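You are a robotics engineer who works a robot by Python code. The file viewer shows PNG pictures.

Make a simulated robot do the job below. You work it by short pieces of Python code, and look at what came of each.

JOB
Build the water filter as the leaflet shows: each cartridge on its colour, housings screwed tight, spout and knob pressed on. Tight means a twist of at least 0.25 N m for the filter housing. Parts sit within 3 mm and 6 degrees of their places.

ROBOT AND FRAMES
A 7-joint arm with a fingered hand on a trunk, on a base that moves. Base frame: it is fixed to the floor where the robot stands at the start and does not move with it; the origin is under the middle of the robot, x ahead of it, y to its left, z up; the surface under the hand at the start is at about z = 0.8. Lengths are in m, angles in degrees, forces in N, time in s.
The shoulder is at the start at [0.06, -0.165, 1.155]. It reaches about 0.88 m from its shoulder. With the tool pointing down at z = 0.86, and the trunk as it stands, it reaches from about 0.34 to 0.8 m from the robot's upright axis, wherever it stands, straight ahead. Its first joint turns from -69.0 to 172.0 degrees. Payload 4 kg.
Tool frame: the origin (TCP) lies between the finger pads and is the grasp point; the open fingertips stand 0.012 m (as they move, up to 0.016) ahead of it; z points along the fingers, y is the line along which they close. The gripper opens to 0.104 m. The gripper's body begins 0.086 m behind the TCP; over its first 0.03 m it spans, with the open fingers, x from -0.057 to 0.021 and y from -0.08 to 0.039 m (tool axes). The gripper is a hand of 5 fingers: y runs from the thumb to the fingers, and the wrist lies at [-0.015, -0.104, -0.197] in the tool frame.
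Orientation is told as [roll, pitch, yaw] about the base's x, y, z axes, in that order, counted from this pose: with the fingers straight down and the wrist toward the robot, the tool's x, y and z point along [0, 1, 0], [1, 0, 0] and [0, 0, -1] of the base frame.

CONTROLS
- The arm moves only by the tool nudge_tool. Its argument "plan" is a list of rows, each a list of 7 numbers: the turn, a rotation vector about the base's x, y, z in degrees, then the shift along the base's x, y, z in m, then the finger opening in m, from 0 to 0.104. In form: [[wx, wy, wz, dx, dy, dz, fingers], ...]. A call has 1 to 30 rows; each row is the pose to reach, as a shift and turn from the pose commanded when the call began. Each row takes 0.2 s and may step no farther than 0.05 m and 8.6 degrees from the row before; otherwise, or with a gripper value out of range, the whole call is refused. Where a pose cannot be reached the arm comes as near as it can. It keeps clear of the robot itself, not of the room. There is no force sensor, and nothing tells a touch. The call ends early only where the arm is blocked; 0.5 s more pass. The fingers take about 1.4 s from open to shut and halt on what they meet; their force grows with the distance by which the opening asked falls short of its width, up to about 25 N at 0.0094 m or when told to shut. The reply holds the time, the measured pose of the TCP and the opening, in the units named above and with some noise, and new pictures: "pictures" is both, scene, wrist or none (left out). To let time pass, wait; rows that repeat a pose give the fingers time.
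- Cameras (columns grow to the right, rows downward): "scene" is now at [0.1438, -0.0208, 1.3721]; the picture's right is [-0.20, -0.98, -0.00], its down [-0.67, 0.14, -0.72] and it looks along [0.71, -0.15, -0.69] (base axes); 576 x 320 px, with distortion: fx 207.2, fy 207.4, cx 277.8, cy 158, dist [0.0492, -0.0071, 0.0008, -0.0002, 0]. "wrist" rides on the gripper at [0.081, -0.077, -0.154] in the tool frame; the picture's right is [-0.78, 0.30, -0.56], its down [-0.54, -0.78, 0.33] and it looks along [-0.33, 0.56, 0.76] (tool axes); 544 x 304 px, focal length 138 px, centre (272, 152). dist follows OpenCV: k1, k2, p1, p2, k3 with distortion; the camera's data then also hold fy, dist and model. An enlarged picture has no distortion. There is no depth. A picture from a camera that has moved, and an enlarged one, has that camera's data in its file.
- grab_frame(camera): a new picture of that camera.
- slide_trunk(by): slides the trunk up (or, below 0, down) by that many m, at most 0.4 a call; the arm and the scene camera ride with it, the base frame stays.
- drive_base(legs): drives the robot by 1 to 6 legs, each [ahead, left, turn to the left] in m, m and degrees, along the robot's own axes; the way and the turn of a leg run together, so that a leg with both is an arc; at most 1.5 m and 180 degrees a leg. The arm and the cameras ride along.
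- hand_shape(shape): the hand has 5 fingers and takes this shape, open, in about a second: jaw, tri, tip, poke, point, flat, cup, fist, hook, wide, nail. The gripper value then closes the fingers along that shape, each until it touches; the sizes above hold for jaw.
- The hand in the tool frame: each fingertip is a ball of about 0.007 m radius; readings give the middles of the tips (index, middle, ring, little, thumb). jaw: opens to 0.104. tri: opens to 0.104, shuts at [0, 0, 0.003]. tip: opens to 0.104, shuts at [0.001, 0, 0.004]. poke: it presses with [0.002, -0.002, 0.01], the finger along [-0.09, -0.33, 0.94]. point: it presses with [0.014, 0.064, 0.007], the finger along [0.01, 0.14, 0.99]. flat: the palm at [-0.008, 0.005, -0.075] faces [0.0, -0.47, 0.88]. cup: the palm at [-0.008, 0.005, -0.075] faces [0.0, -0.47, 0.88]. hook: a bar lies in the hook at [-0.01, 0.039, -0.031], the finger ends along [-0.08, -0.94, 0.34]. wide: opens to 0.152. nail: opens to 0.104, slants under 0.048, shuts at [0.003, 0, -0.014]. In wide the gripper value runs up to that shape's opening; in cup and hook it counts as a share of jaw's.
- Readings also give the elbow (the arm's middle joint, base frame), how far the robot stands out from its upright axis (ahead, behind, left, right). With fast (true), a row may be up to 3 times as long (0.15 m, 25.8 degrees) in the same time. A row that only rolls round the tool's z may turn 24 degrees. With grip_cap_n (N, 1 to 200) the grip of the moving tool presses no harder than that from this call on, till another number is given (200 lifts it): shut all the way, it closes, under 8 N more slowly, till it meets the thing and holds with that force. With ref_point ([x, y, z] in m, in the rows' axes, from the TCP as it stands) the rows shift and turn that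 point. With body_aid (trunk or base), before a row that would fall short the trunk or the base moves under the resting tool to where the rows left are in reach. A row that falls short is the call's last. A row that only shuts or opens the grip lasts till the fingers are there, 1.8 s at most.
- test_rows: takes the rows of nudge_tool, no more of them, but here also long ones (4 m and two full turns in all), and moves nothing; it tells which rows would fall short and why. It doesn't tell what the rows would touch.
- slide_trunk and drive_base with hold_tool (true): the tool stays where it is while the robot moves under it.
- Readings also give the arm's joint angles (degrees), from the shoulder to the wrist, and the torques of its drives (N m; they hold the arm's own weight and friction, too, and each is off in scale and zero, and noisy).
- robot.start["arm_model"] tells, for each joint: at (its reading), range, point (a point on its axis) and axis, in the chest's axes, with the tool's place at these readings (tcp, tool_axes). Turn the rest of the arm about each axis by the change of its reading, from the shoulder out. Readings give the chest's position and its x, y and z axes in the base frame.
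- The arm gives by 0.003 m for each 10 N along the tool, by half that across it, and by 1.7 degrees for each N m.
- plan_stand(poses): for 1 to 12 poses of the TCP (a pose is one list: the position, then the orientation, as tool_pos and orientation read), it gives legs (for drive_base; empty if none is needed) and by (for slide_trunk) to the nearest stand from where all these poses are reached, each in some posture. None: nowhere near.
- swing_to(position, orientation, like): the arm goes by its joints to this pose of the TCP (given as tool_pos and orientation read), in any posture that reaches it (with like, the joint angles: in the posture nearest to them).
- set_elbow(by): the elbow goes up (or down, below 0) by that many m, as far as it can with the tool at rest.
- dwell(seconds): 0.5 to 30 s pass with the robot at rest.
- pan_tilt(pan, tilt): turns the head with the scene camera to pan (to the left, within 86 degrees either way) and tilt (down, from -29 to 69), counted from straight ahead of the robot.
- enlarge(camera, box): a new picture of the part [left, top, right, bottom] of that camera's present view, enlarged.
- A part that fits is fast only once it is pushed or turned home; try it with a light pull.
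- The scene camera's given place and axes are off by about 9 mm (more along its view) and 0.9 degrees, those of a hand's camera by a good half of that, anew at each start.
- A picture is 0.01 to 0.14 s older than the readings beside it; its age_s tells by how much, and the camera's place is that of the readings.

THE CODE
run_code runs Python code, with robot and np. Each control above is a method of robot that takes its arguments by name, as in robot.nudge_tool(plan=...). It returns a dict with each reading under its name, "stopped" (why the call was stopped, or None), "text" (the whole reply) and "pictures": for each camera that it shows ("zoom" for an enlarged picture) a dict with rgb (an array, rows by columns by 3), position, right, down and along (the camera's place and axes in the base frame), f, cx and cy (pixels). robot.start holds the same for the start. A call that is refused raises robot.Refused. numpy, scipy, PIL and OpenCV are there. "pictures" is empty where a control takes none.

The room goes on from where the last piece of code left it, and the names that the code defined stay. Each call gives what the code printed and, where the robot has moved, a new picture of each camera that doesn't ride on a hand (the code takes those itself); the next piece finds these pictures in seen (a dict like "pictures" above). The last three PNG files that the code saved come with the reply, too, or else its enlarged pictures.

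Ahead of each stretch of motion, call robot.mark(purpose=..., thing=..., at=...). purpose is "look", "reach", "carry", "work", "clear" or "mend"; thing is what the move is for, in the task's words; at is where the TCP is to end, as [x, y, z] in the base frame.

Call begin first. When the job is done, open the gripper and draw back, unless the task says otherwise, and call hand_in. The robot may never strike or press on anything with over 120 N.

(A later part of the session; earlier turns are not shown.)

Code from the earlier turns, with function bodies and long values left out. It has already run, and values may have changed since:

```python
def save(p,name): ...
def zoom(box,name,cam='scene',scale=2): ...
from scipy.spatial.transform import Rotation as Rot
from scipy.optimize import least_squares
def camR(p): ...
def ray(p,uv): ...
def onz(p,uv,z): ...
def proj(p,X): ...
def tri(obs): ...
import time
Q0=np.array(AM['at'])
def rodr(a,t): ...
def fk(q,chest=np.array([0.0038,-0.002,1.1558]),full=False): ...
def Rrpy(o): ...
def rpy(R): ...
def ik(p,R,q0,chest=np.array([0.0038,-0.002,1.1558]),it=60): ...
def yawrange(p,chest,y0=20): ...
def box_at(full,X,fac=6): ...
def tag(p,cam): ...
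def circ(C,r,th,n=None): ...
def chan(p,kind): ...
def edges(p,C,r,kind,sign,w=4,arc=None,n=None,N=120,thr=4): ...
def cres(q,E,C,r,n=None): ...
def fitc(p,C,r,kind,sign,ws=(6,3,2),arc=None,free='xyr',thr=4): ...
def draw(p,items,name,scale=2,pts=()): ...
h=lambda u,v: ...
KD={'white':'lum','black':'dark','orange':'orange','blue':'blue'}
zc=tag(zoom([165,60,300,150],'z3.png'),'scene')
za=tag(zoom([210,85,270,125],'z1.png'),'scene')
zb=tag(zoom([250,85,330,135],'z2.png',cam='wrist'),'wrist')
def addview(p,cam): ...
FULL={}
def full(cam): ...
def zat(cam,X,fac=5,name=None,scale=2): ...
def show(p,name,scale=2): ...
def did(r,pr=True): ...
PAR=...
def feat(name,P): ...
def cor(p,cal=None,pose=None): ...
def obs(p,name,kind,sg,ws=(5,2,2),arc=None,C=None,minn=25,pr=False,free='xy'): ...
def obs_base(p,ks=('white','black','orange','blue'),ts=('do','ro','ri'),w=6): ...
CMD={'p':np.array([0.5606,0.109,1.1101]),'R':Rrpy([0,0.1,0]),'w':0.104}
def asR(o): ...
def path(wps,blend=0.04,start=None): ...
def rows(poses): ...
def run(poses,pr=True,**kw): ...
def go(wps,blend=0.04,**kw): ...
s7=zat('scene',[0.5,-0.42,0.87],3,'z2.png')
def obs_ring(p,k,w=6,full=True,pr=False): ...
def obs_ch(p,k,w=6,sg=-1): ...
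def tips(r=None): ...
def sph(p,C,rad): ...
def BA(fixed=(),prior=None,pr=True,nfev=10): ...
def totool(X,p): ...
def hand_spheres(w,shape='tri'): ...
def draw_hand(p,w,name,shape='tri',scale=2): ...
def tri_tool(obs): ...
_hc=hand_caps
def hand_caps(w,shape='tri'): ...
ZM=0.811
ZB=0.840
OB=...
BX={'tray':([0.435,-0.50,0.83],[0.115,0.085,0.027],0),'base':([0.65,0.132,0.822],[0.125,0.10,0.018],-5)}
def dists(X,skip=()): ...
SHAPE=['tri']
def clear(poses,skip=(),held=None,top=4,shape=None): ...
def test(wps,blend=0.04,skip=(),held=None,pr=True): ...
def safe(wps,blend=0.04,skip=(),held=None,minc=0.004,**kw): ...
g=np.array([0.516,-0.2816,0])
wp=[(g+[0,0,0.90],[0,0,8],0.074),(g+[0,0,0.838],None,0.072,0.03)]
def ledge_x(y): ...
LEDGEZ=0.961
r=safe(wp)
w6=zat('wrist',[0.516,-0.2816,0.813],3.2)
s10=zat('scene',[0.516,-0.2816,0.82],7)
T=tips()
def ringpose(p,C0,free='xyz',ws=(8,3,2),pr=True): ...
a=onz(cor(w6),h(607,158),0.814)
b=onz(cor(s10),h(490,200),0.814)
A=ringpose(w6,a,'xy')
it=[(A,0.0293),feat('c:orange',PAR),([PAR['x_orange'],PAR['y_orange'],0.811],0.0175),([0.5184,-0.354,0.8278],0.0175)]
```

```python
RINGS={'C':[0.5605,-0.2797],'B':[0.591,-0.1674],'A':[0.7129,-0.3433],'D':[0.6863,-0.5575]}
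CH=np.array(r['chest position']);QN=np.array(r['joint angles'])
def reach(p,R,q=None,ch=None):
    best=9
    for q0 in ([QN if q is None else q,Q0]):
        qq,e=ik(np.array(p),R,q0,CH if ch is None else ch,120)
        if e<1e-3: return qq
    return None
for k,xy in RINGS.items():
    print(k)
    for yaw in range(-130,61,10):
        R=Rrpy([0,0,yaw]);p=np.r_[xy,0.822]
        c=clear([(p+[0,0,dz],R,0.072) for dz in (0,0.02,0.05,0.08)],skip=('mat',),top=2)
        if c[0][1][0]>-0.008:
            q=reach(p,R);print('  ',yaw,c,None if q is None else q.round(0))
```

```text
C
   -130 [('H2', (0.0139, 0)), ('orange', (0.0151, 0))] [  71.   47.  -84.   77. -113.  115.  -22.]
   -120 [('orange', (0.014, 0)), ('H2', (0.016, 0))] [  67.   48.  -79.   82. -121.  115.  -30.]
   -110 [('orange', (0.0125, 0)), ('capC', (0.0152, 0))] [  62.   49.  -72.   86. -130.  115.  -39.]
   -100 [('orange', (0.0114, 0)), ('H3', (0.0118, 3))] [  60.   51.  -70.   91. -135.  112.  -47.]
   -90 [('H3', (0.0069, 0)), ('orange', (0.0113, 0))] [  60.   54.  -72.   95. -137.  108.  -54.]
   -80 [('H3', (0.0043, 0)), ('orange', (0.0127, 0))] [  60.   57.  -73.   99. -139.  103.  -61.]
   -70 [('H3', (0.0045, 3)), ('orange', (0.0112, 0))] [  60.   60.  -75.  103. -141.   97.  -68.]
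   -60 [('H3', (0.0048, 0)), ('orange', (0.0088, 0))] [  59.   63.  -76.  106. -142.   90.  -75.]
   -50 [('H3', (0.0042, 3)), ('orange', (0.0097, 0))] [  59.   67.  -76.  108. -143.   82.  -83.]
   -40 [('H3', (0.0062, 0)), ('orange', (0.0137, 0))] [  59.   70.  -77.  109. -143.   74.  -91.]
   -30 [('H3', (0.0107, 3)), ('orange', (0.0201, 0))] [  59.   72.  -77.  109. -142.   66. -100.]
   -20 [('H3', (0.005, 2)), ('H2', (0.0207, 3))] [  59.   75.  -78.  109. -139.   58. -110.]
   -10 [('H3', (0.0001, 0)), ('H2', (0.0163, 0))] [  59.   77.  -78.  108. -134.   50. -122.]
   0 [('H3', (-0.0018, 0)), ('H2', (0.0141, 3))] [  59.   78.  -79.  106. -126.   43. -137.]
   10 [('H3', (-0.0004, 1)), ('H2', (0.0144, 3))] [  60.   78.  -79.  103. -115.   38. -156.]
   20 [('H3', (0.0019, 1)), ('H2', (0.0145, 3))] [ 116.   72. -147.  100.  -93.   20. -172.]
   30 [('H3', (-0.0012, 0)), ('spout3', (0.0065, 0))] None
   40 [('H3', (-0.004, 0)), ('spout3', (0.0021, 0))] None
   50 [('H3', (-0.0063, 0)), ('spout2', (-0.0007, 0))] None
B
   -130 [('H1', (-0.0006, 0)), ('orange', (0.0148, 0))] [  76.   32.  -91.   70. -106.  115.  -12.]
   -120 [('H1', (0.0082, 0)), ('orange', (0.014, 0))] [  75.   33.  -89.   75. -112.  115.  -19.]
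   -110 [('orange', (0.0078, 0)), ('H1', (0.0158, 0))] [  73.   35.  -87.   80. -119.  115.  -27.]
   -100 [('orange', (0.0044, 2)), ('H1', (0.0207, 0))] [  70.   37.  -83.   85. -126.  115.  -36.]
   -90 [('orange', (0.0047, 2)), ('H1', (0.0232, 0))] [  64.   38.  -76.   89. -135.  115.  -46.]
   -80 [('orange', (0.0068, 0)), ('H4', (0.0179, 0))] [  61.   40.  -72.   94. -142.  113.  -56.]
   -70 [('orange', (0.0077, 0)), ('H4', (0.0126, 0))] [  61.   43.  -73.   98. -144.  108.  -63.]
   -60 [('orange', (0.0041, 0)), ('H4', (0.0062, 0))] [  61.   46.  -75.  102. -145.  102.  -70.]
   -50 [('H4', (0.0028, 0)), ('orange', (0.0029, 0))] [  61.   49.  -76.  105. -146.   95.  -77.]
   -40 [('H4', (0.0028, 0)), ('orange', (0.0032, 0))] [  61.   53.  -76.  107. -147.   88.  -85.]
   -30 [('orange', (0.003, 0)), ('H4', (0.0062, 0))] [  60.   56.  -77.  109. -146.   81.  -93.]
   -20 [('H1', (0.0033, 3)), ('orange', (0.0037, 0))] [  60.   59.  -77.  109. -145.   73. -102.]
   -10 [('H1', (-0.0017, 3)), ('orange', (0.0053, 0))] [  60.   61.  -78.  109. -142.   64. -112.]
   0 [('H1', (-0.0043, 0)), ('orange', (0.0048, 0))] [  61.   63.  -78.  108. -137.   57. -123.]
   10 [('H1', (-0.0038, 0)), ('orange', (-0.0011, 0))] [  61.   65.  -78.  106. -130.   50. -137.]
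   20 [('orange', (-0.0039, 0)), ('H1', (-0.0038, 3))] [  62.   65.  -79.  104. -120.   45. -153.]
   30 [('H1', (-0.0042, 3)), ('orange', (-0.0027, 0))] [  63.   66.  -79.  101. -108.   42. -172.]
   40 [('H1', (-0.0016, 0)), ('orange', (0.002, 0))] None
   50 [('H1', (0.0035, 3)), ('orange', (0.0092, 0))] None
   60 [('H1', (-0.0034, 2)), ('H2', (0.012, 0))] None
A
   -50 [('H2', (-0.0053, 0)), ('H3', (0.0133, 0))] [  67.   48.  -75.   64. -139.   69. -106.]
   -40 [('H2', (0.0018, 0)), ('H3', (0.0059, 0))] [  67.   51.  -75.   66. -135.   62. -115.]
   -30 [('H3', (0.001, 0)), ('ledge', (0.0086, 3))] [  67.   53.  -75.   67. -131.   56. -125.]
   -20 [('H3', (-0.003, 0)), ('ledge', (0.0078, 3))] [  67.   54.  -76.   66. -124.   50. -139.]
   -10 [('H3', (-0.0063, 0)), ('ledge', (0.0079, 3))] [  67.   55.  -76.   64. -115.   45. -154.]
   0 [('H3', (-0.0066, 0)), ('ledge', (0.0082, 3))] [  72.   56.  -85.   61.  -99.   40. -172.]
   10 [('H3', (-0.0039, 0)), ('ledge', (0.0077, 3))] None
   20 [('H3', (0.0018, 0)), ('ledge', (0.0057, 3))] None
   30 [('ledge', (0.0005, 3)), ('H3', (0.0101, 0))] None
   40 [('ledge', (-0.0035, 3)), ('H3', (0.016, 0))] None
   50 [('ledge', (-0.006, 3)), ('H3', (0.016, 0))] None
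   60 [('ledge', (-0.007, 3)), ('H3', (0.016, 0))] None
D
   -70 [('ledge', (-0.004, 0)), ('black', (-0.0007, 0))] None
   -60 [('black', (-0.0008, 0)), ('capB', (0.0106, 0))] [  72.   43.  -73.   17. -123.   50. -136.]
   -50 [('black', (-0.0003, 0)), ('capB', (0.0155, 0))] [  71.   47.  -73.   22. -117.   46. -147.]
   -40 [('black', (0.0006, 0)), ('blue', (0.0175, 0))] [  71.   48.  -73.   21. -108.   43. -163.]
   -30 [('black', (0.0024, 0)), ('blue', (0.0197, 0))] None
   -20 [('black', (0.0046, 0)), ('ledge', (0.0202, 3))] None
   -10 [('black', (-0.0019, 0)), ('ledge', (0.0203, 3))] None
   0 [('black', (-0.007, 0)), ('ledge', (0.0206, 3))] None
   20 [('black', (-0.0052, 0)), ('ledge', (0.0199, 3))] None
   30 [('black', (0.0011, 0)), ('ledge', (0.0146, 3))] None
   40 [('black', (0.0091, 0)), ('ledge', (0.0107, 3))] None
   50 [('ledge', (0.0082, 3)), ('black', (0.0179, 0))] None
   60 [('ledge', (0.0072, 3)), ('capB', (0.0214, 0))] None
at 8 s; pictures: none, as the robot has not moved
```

```python
robot.mark(purpose='reach',thing='sealing ring',at=[0.5605,-0.2797,0.822])
g=np.array([0.5605,-0.2797,0])
r=safe([([0.535,-0.277,0.842],[0,0,-20],None,0.03),(g+[0,-0.002,0.830],[0,0,-30],None,0.02)],skip=('mat',));print(r['fingertips'])
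w7=zat('wrist',g+[0,0,0.813],3.2);s11=zat('scene',g+[0,0,0.82],7)
A=ringpose(w7,g+[0,0,0.814]);print(totool(A,w7));A=ringpose(w7,g+[0,0,0.814],'xy');B=ringpose(s11,g+[0,0,0.814],'xy')
T=tips();it=[(A,0.0293)]
draw(w7,it+[sph(w7,T[i],0.007) for i in (0,1,4)],'z1.png');draw(s11,it+[sph(s11,T[i],0.007) for i in (0,1,4)],'z2.png')
```

```text
7 rows: every row is in reach | [('H3', (0.0087, 6)), ('orange', (0.0223, 6)), ('H2', (0.0279, 6)), ('spout3', (0.0338, 0))]
t 9.7 pos [0.5599, -0.2781, 0.8314] ori [0.4, 0.2, -30.0] w 0.0737 err mm [-0.6  3.6  1.4] deg [ 0.4 -0.  -0. ] 
  q [61.3, 73.4, -78.7, 111.0, -140.7, 67.1, -100.0] tq [13.49, 4.11, 9.44, 1.57, -0.63, -0.11, 0.17] chz 1.1554
[[0.0091, 0.0431, 0.0034], [-0.0095, 0.0432, 0.0036], [-0.0252, -0.007, -0.0547], [-0.0361, -0.0078, -0.0622], [0.0004, -0.0441, 0.0029]]
ring [ 0.5593 -0.279   0.8127] n 202 med 0.15
[-0.0012 -0.      0.0187]
ring [ 0.5592 -0.2783  0.814 ] n 197 med 0.28
ring [ 0.5595 -0.2799  0.814 ] n 97 med 0.15
at 10 s; pictures: scene, z1.png, z2.png
```

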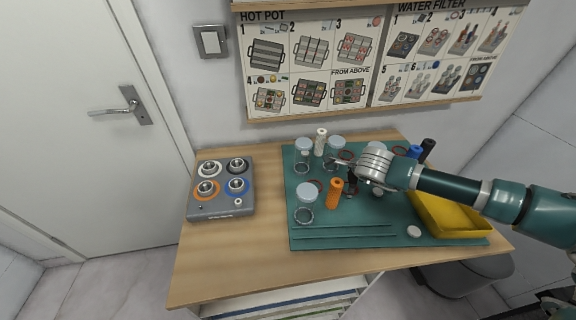

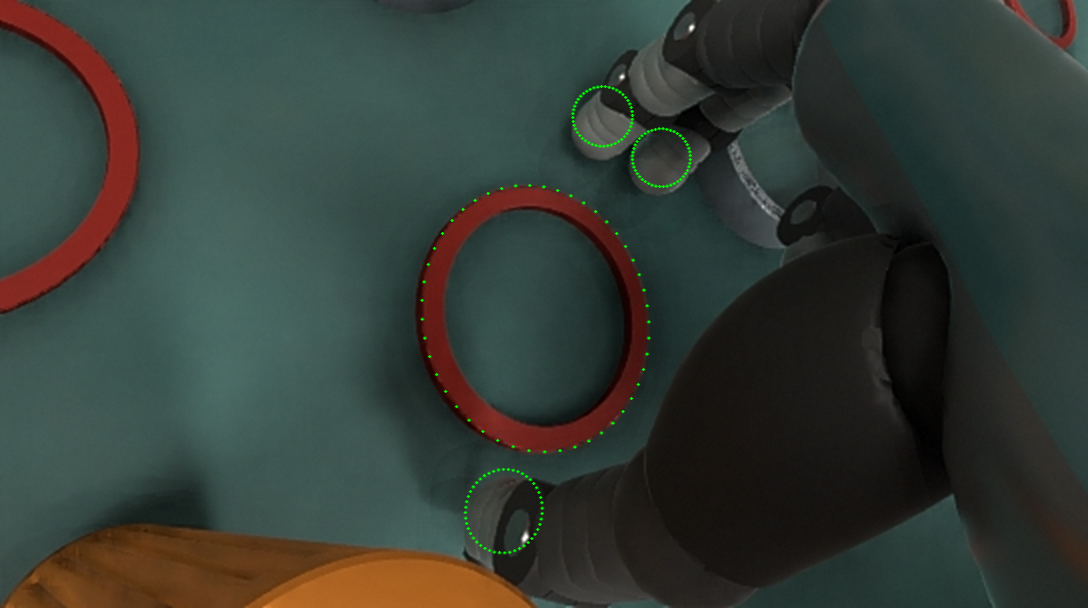

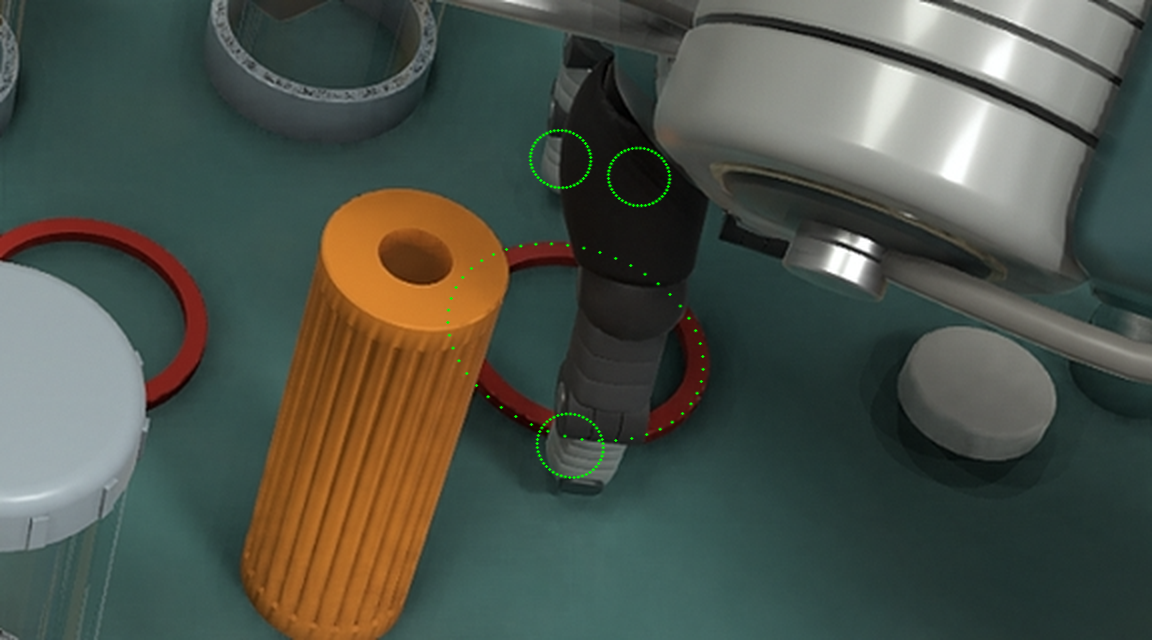

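```python
def rel(d,tool=False): return CMD['p']+(CMD['R']@np.array(d) if tool else np.array(d))
r=go([(rel([-0.001,0,0.0113],True),None,None,0.005)]);print(r['fingertips'])
w8=zat('wrist',g+[0,0,0.813],3.2)
A=ringpose(w8,g+[0,0,0.813]);print(totool(A,w8))
T=tips();draw(w8,[(A,0.0293)]+[sph(w8,T[i],0.007) for i in (0,1,4)],'z1.png');s12=zat('scene',g+[-0.02,0.01,0.82],9,'z2.png')
```

```text
t 10.6 pos [0.5599, -0.2808, 0.8211] ori [0.3, 0.1, -29.8] w 0.0739 err mm [-0.1  1.8  2.4] deg [ 0.3 -0.1  0.2] 
  q [60.2, 73.1, -79.1, 110.2, -142.0, 65.8, -99.4] tq [12.72, 3.51, 7.29, 0.84, -0.31, -0.11, 0.2] chz 1.1554
[[0.0091, 0.0431, 0.0034], [-0.0095, 0.0432, 0.0036], [-0.0252, -0.007, -0.0547], [-0.0361, -0.0078, -0.0622], [0.0004, -0.0441, 0.0029]]
ring [ 0.56   -0.2801  0.8131] n 193 med 0.14
[ 0.0006 -0.0003  0.008 ]
at 11 s; pictures: scene, z1.png, z2.png
```

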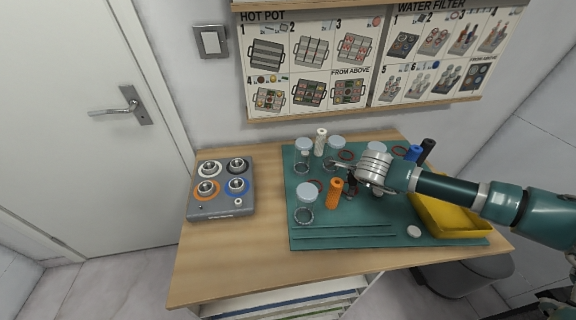

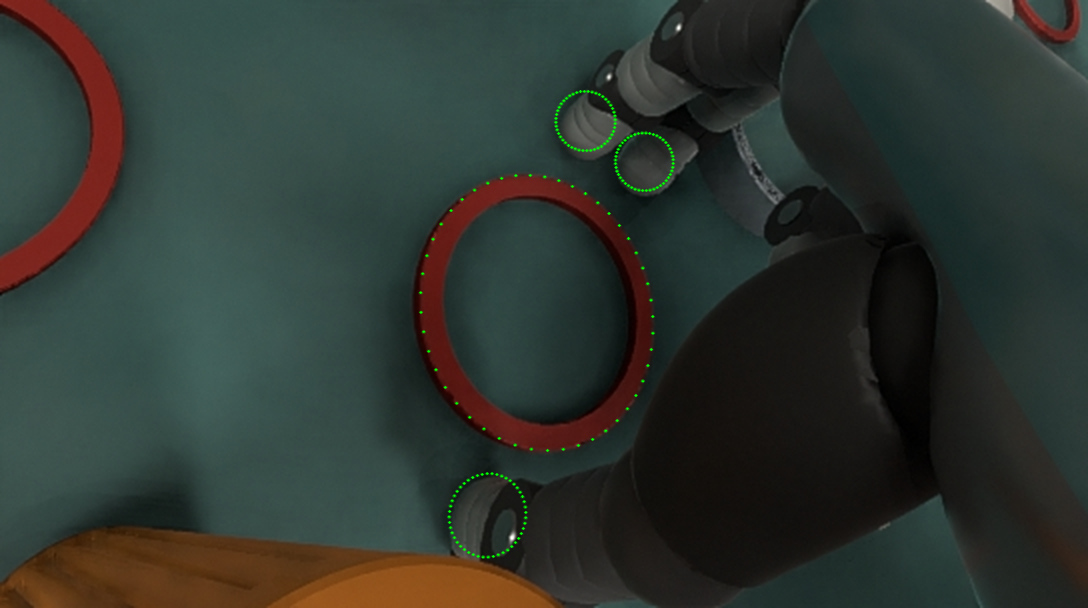

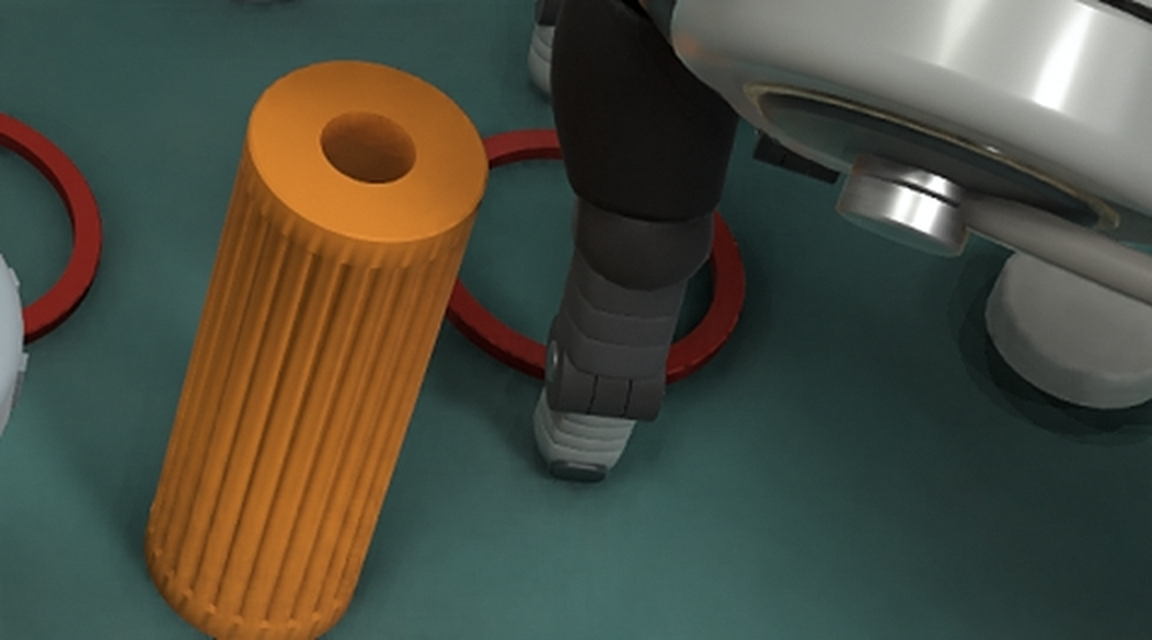

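```python
r=run([(CMD['p'],CMD['R'],0.0)],grip_cap_n=6);print(r['fingertips'])
w9=zat('wrist',g+[0,0,0.813],3.2)
A=ringpose(w9,g+[0,0,0.813]);print(totool(A,w9))
T=tips();draw(w9,[(A,0.0293)]+[sph(w9,T[i],0.007) for i in (0,1,4)],'z1.png')
robot.mark(purpose='carry',thing='sealing ring',at=[0.725,0.174,0.85])
r=go([(rel([0,0,0.025]),None,None,0.008)]);print(r['fingertips'])
w10=zat('wrist',np.array(r['tool_pos'])-[0,0,0.008],3.2,'z2.png')
A=ringpose(w10,np.array(r['tool_pos'])-[0,0,0.008]);print(totool(A,w10))
```

```text
t 11.7 pos [0.5615, -0.2814, 0.8224] ori [0.3, -0.1, -29.8] w 0.0549 err mm [1.5 1.2 3.7] deg [ 0.2 -0.2  0.2] 
  q [60.2, 73.1, -79.1, 110.2, -142.2, 65.7, -99.3] tq [11.95, 3.79, 7.55, 1.91, 0.02, -0.04, 0.2] chz 1.1554
[[0.0088, 0.0346, 0.0038], [-0.0092, 0.0346, 0.004], [-0.0252, -0.007, -0.0547], [-0.0361, -0.0078, -0.0622], [0.0002, -0.0344, 0.0027]]
ring [ 0.5612 -0.2807  0.8131] n 182 med 0.16
[ 0.0004 -0.0006  0.0093]
t 13.0 pos [0.5587, -0.2807, 0.8452] ori [0.3, 0.3, -29.9] w 0.0274 err mm [-1.3  1.9  1.5] deg [0.4 0.1 0.1] 
  q [62.2, 74.2, -77.5, 111.9, -139.1, 68.3, -101.4] tq [13.84, 3.7, 9.18, 1.32, -0.54, -0.16, 0.18] chz 1.1554
[[0.0078, 0.0206, 0.004], [-0.0087, 0.0211, 0.0044], [-0.0252, -0.007, -0.0547], [-0.0361, -0.0078, -0.0622], [0.0, -0.0215, 0.0025]]
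ring [ 0.5598 -0.2784  0.8143] n 173 med 0.1
[ 0.0024 -0.      0.0309]
at 13 s; pictures: scene, z1.png, z2.png
```

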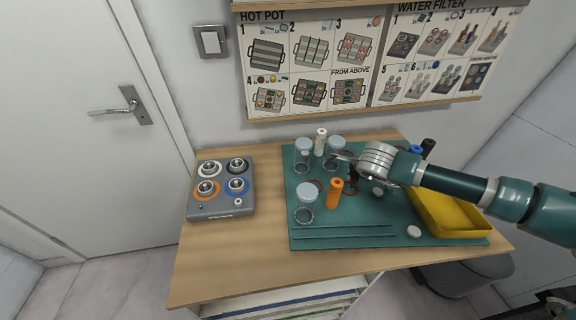

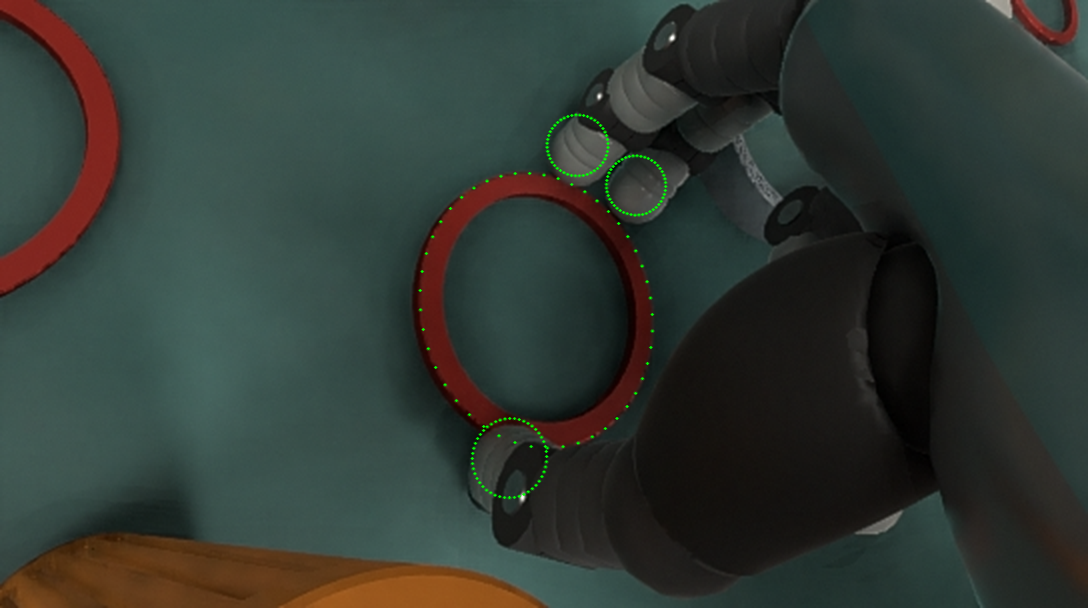

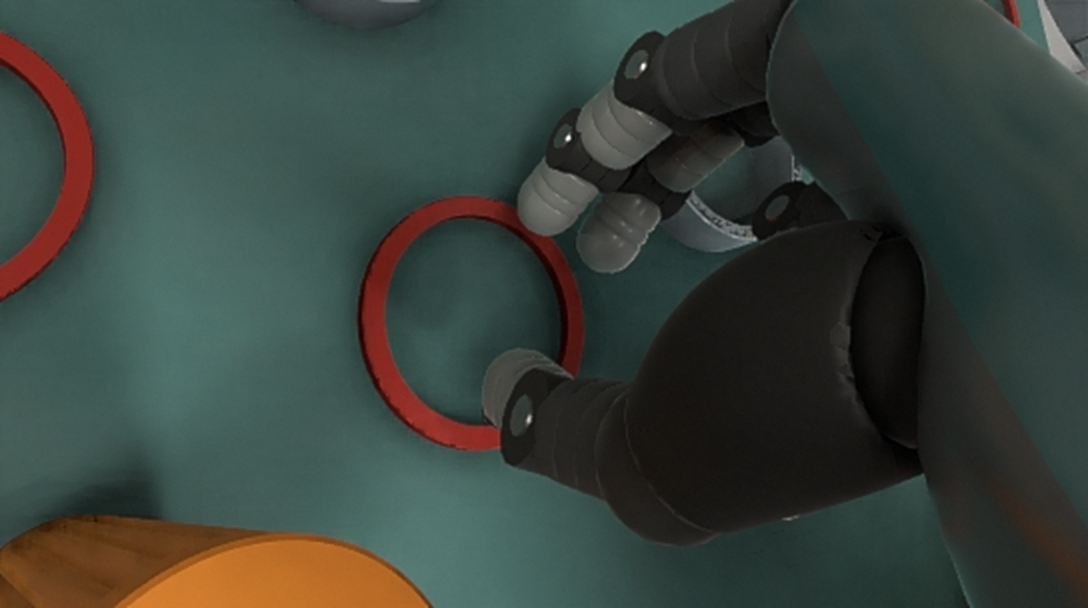

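```python
print(clear([(CMD['p'],CMD['R'],0.104)],shape='tip'),clear([(CMD['p'],CMD['R'],0.104)],shape='tri'))
c=clear([(CMD['p'],CMD['R'],0.104)],shape='tip')
robot.mark(purpose='mend',thing='sealing ring',at=[0.56,-0.28,0.82])
if c[0][1][0]>0.002:
    r=did(robot.hand_shape(shape='nail'));print(r['fingertips']);SHAPE[0]='nail';CMD['w']=0.104
    r=run([(CMD['p'],CMD['R'],0.066)],grip_cap_n=25);print(r['fingertips'])
    T=tips();a=zat('wrist',T[0],7);draw(a,[sph(a,T[0],0.007)],'z1.png');a=zat('wrist',T[4],7);draw(a,[sph(a,T[4],0.007)],'z2.png');a=zat('scene',T[[0,4]].mean(0),8);draw(a,[sph(a,T[i],0.007) for i in (0,4)],'z3.png')
```

```text
[('H3', (0.0108, 0)), ('orange', (0.0197, 0)), ('mat', (0.0209, 0)), ('H2', (0.0318, 0))] [('H3', (0.0017, 0)), ('orange', (0.0197, 0)), ('mat', (0.0209, 0)), ('H2', (0.0259, 0))]
t 14.1 pos [0.5587, -0.2807, 0.8451] ori [0.3, 0.3, -29.9] w 0.093 stopped None 
 q [62.2, 74.1, -77.6, 111.9, -139.1, 68.3, -101.4] chest [0.0426, 0.0668, 1.1554]
[[0.0022, 0.0572, 0.0037], [-0.0095, -0.0052, -0.0436], [-0.0252, -0.007, -0.0547], [-0.0361, -0.0078, -0.0622], [-0.0005, -0.0576, 0.0016]]
t 15.2 pos [0.5587, -0.2807, 0.8451] ori [0.3, 0.3, -29.9] w 0.0678 err mm [-1.3  1.9  1.4] deg [0.4 0.1 0.1] 
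  q [62.2, 74.1, -77.6, 111.9, -139.1, 68.3, -101.4] tq [14.25, 3.62, 9.0, 1.19, -0.6, -0.15, 0.24] chz 1.1554
[[0.0013, 0.0294, -0.0004], [-0.009, -0.0038, -0.0489], [-0.0246, -0.0069, -0.0574], [-0.0361, -0.0073, -0.0644], [0.0002, -0.0312, 0.0015]]
at 15 s; pictures: scene, z1.png, z2.png, z3.png
```

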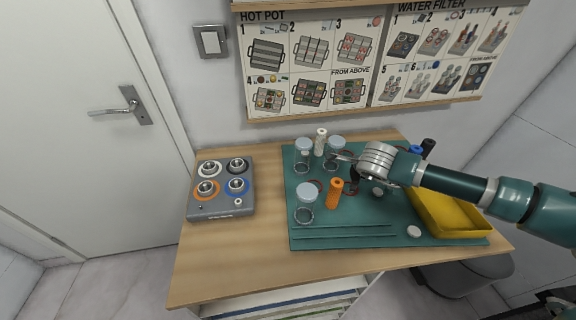

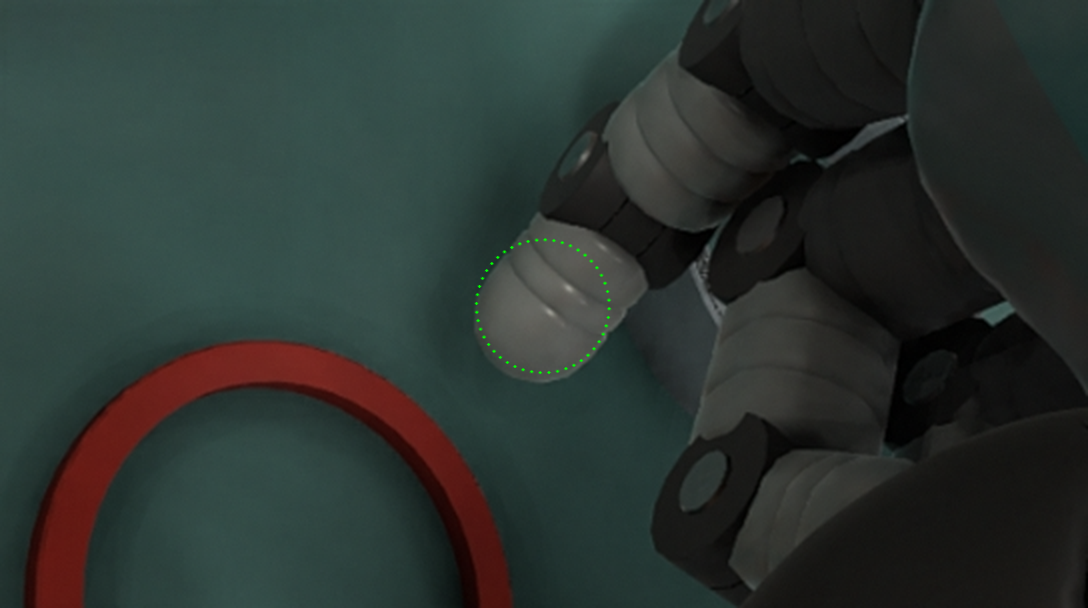

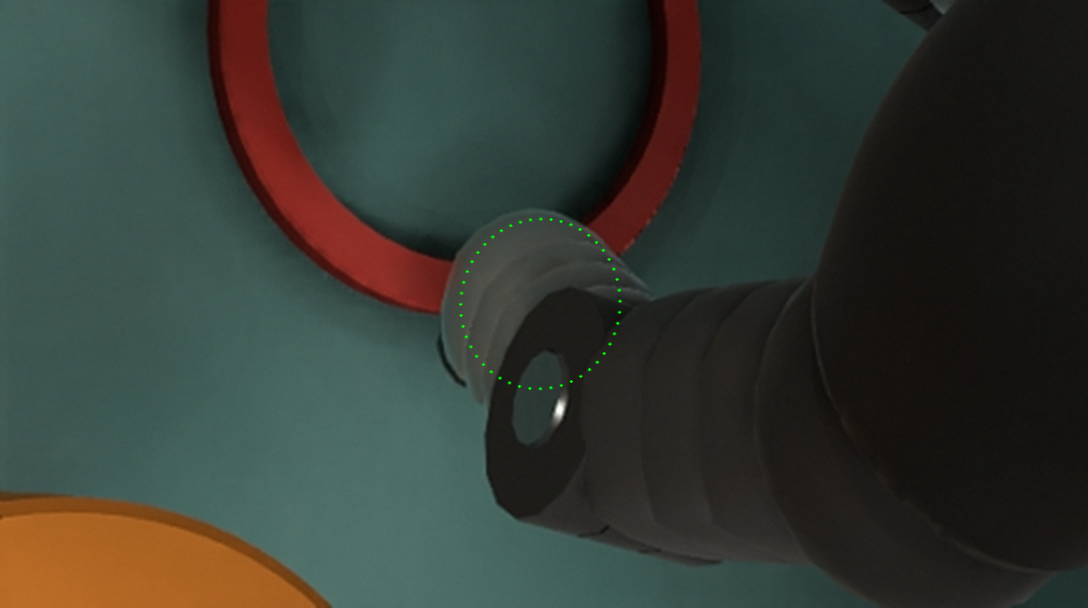

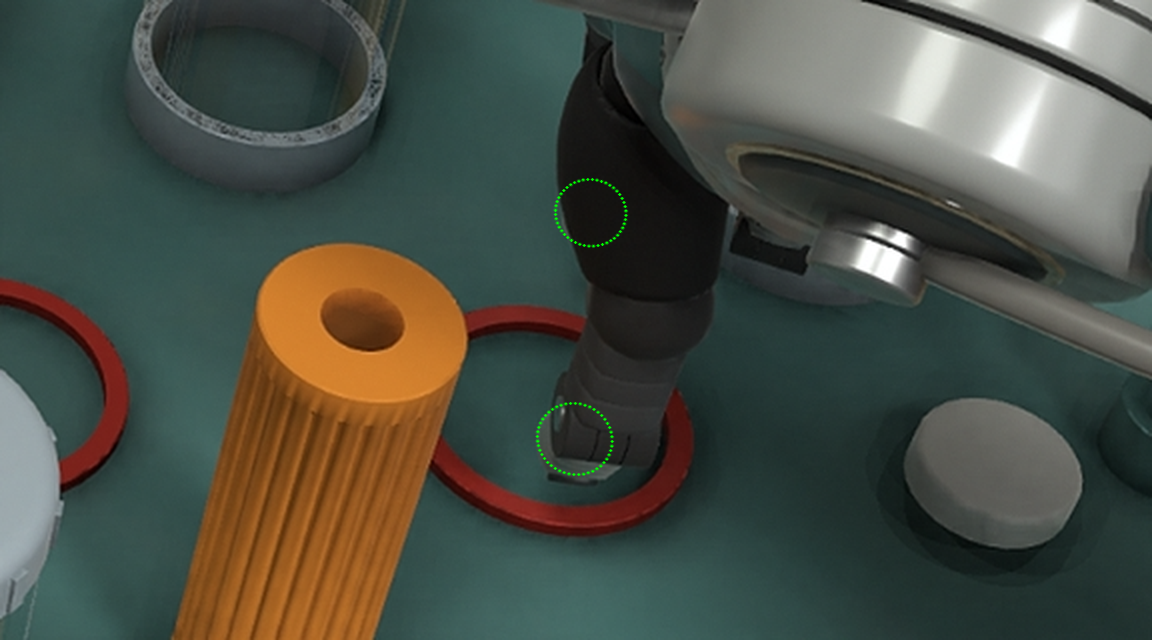

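```python
Cr=np.array([0.5598,-0.2795,0.814]);ty=CMD['R'][:,1]
OFFS=np.array([-0.0008,0.002,0.0015])   # reading minus my record of the command
CMD['p']=CMD['p']+OFFS
tg=Cr-ty*0.0268-CMD['R'][:,0]*0.002;tg[2]=0.83
print(tg,clear([(tg-[0,0,0.025],CMD['R'],0.03)],skip=('mat',),shape='tip'))
tg2=Cr+ty*0.0268-CMD['R'][:,0]*0.002;tg2[2]=0.83
print(tg2,clear([(tg2-[0,0,0.025],CMD['R'],0.03)],skip=('mat',),shape='tip'))
for k,xy in RINGS.items():
  for sg in (-1,1):
    out=[]
    for yaw in range(-130,41,10):
        R=Rrpy([0,0,yaw]);p=np.r_[xy,0.808]+sg*0.0268*R[:,1]
        c=clear([(p+[0,0,dz],R,0.035) for dz in (0,0.02,0.05,0.08)],skip=('mat',),top=2,shape='tip')
        if c[0][1][0]>0.003 and reach(p,R) is not None: out.append((yaw,c[0][0],c[0][1][0]))
    print(k,sg,out)
```

```text
[ 0.5356 -0.2678  0.83  ] [('H4', (0.009, 0)), ('orange', (0.0126, 0)), ('capC', (0.0189, 0)), ('H3', (0.0393, 0))]
[ 0.582  -0.2946  0.83  ] [('H3', (-0.0142, 0)), ('capC', (0.0259, 0)), ('H2', (0.027, 0)), ('orange', (0.0279, 0))]
C -1 [(-130, 'H2', 0.0044), (-120, 'orange', 0.0043), (-30, 'orange', 0.0105), (-20, 'H4', 0.0151), (-10, 'capC', 0.0219), (0, 'H3', 0.0155), (10, 'H3', 0.0094), (20, 'H3', 0.005)]
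C 1 []
B -1 [(-120, 'H1', 0.0043), (-110, 'H1', 0.0113), (-100, 'H1', 0.0186), (-90, 'orange', 0.018), (-80, 'H4', 0.0102)]
B 1 [(-70, 'orange', 0.0057), (-60, 'orange', 0.0072), (-50, 'orange', 0.0072), (-40, 'orange', 0.0067), (-30, 'orange', 0.0057)]
A -1 []
A 1 [(-50, 'ledge', 0.0049)]
D -1 []
D 1 []
at 15 s; pictures: none, as the robot has not moved
```

```python
R=Rrpy([0,0,-10]);tg=Cr-R[:,1]*0.0268-R[:,0]*0.002;tg[2]=0.824
r=safe([(tg+[0.004,0,0.012],[0,0,-14],0.025,0.02),(tg,R,0.016,0.01)],skip=('mat',));print(r['fingertips'])
T=tips();a=zat('wrist',T[[0,4]].mean(0),6);draw(a,[sph(a,T[i],0.007) for i in (0,4)],'z1.png');b=zat('scene',T[[0,4]].mean(0),10);draw(b,[sph(b,T[i],0.007) for i in (0,4)],'z2.png')
c=zat('wrist',Cr,3.2,'z3.png');A=ringpose(c,Cr);print(totool(A,c))
```

```text
6 rows: every row is in reach | [('H3', (0.0133, 0)), ('orange', (0.0234, 0)), ('H2', (0.0354, 0)), ('capC', (0.0354, 5))]
t 16.9 pos [0.5331, -0.2763, 0.8246] ori [0.2, 0.1, -9.8] w 0.0209 err mm [0.  0.5 0.6] deg [0.2 0.1 0.2] 
  q [58.5, 81.0, -79.8, 114.1, -136.7, 49.9, -118.9] tq [12.24, 3.87, 8.94, 1.24, -0.47, -0.42, 0.28] chz 1.1554
[[0.0038, 0.0162, -0.0142], [-0.009, -0.0038, -0.0471], [-0.0252, -0.007, -0.0565], [-0.0366, -0.0085, -0.0622], [0.0023, -0.0164, -0.015]]
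ring [ 0.5593 -0.278   0.8131] n 114 med 0.17
[0.0027 0.0261 0.0115]
at 17 s; pictures: scene, z1.png, z2.png, z3.png
```

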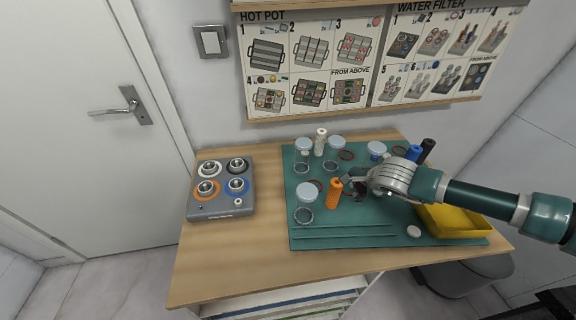

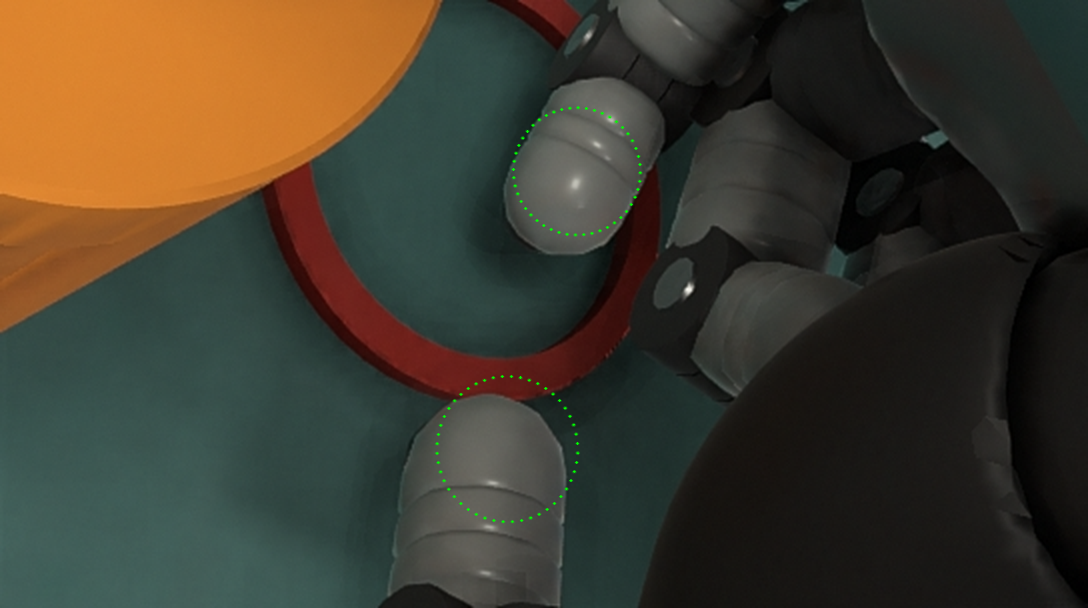

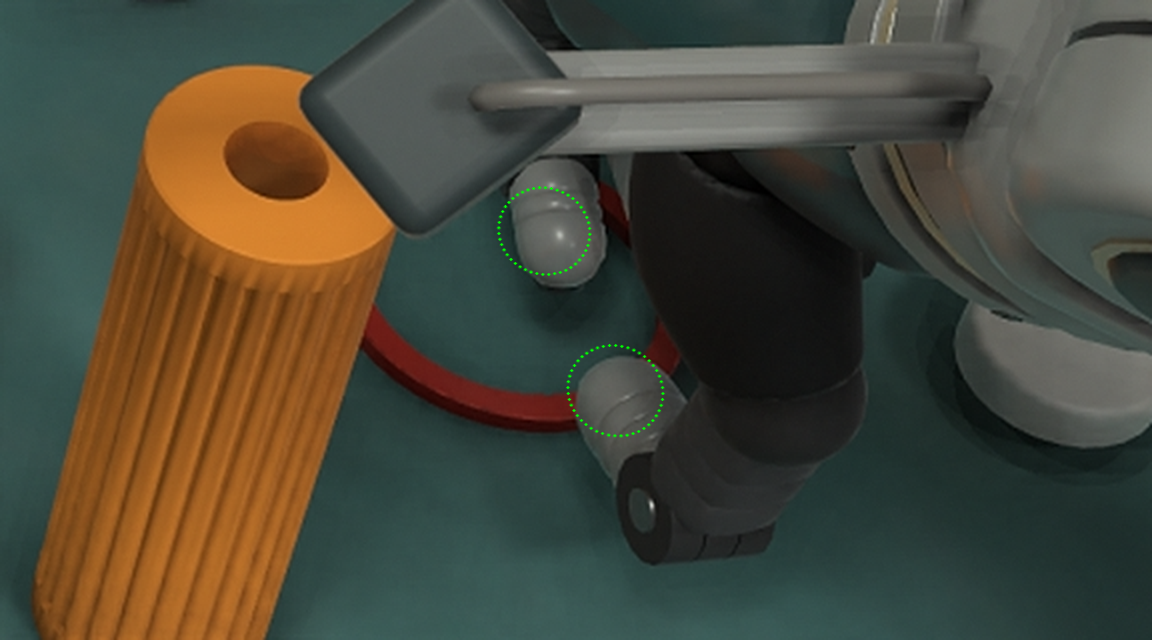

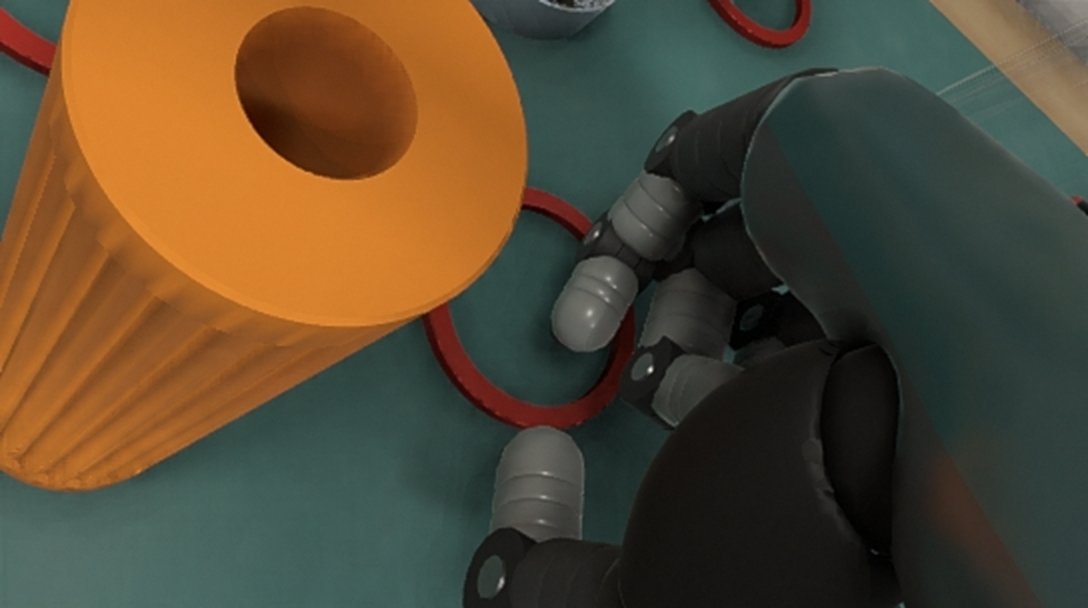

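```python
R=Rrpy([0,0,-30]);tg=Cr-R[:,0]*0.001;tg[2]=0.828
r=safe([(tg,R,0.062,0.01)],skip=('mat',));print(r['fingertips'])
T=tips();a=zat('wrist',T[0],9);draw(a,[sph(a,T[i],0.007) for i in (0,4)],'z1.png');b=zat('wrist',T[4],9);draw(b,[sph(b,T[i],0.007) for i in (0,4)],'z2.png')
c=zat('wrist',Cr,3.2,'z3.png');A=ringpose(c,Cr);print(totool(A,c))
```

```text
6 rows: every row is in reach | [('H3', (0.0126, 5)), ('orange', (0.0207, 5)), ('H4', (0.0345, 2)), ('H2', (0.0348, 5))]
t 18.6 pos [0.5598, -0.2799, 0.8292] ori [0.1, 0.2, -30.1] w 0.0599 err mm [0.5 0.5 1.2] deg [ 0.2  0.1 -0.1] 
  q [59.5, 73.2, -77.2, 111.0, -141.4, 67.4, -100.1] tq [14.53, 3.77, 8.93, 1.02, -0.6, -0.07, 0.23] chz 1.1554
[[-0.0003, 0.0376, -0.0043], [-0.009, -0.0038, -0.0471], [-0.0249, -0.0071, -0.0549], [-0.0359, -0.008, -0.0616], [0.0001, -0.0372, -0.0065]]
ring [ 0.5622 -0.2786  0.8132] n 190 med 0.15
[0.0023 0.0015 0.016 ]
at 19 s; pictures: scene, z1.png, z2.png, z3.png
```

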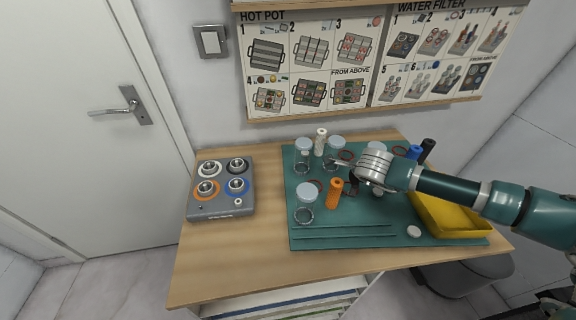

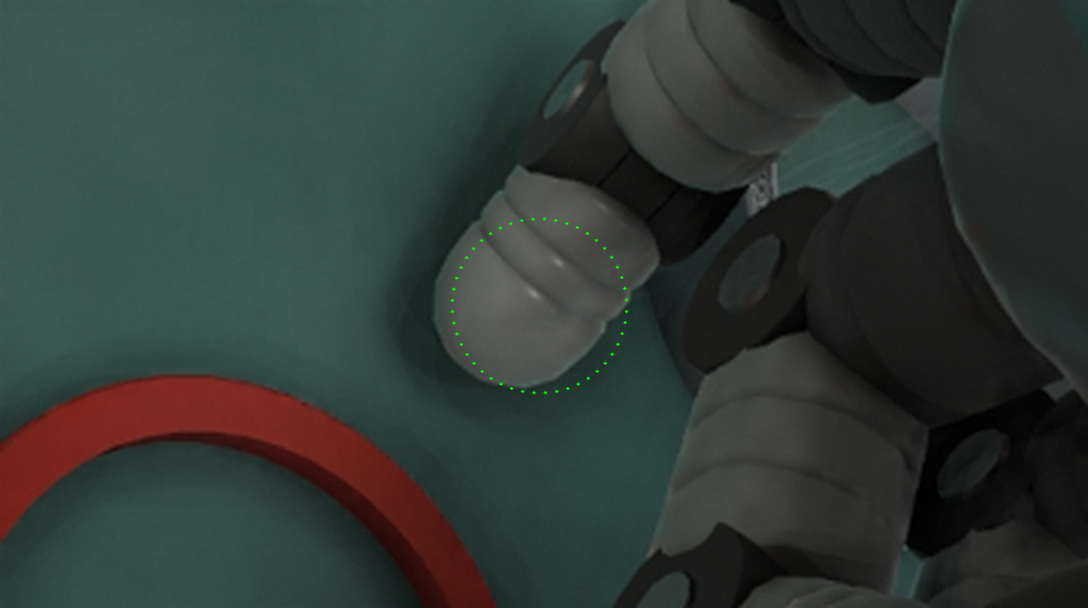

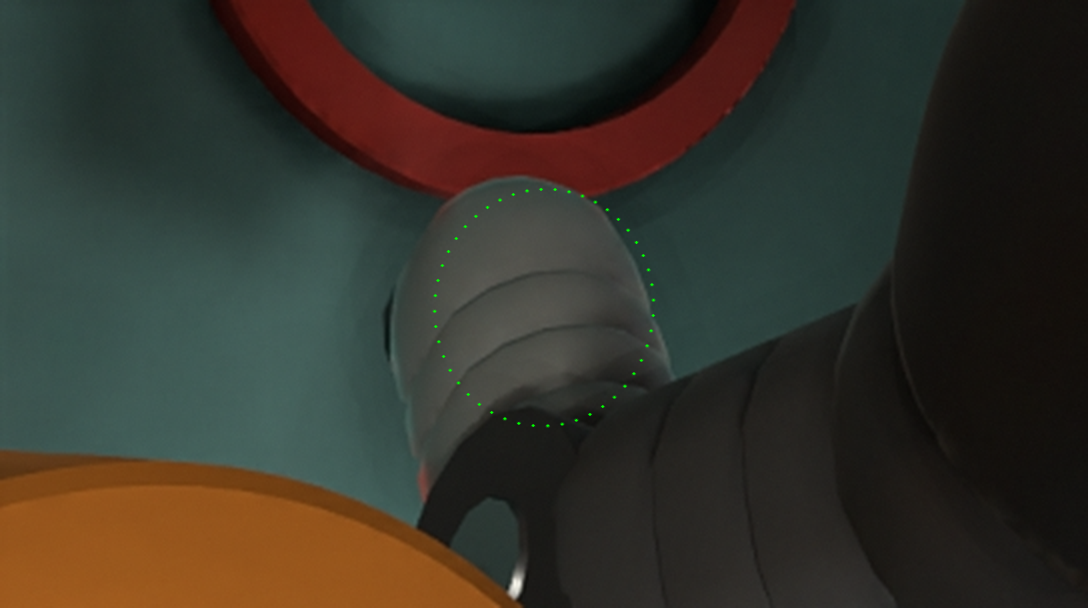

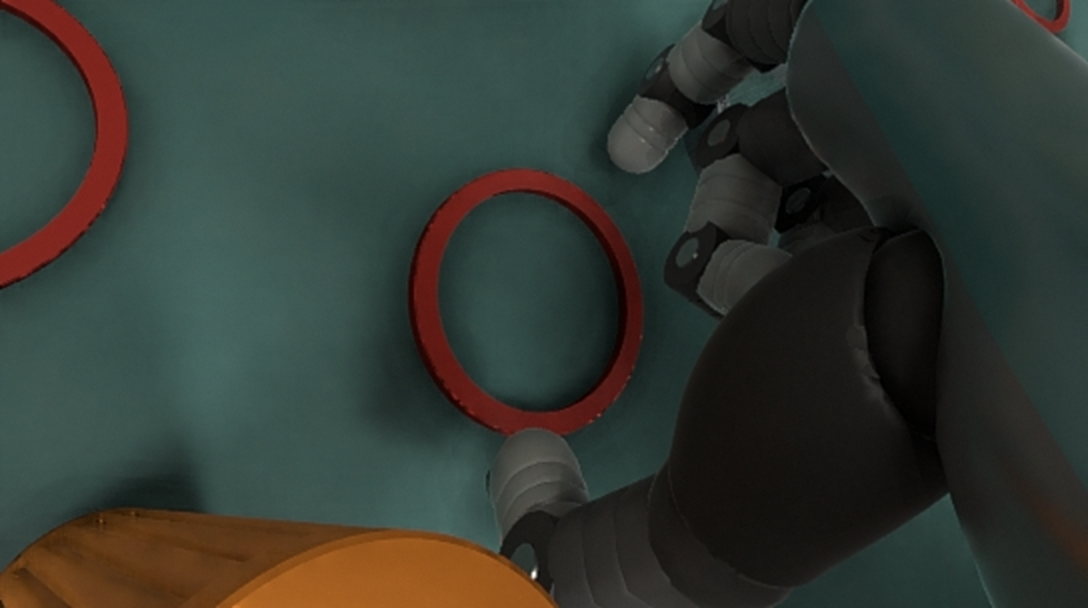

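```python
r=go([(rel([0.0015,0.0013,0.013],True),None,0.054,0.004)]);print(r['fingertips'])
c=zat('wrist',Cr,3.2);A=ringpose(c,Cr);print(totool(A,c));T=tips();draw(c,[sph(c,T[i],0.007) for i in (0,4)],'z1.png')
b=zat('scene',T[4],12,'z2.png')
time.sleep(1.0);c2=zat('wrist',Cr,3.2);print(np.abs(c2['rgb'].astype(float)-c['rgb']).mean(),(np.abs(c2['rgb'].astype(float)-c['rgb']).max(2)>40).sum())
```

```text
t 19.9 pos [0.5606, -0.279, 0.8158] ori [0.0, 0.2, -30.1] w 0.0573 err mm [-0.6  0.7  0.8] deg [ 0.1  0.2 -0.1] 
  q [58.3, 72.3, -77.7, 109.7, -142.9, 66.1, -99.3] tq [13.67, 4.09, 9.09, 1.4, -0.54, -0.18, 0.25] chz 1.1554
[[0.0002, 0.034, -0.0068], [-0.009, -0.0037, -0.0478], [-0.0245, -0.0068, -0.0554], [-0.0363, -0.0085, -0.0611], [-0.0001, -0.0332, -0.0082]]
ring [ 0.5598 -0.2794  0.814 ] n 160 med 0.15
[-0.0008 -0.0005  0.0018]
0.9321848393962848 0
at 20 s; pictures: scene, z1.png, z2.png
```

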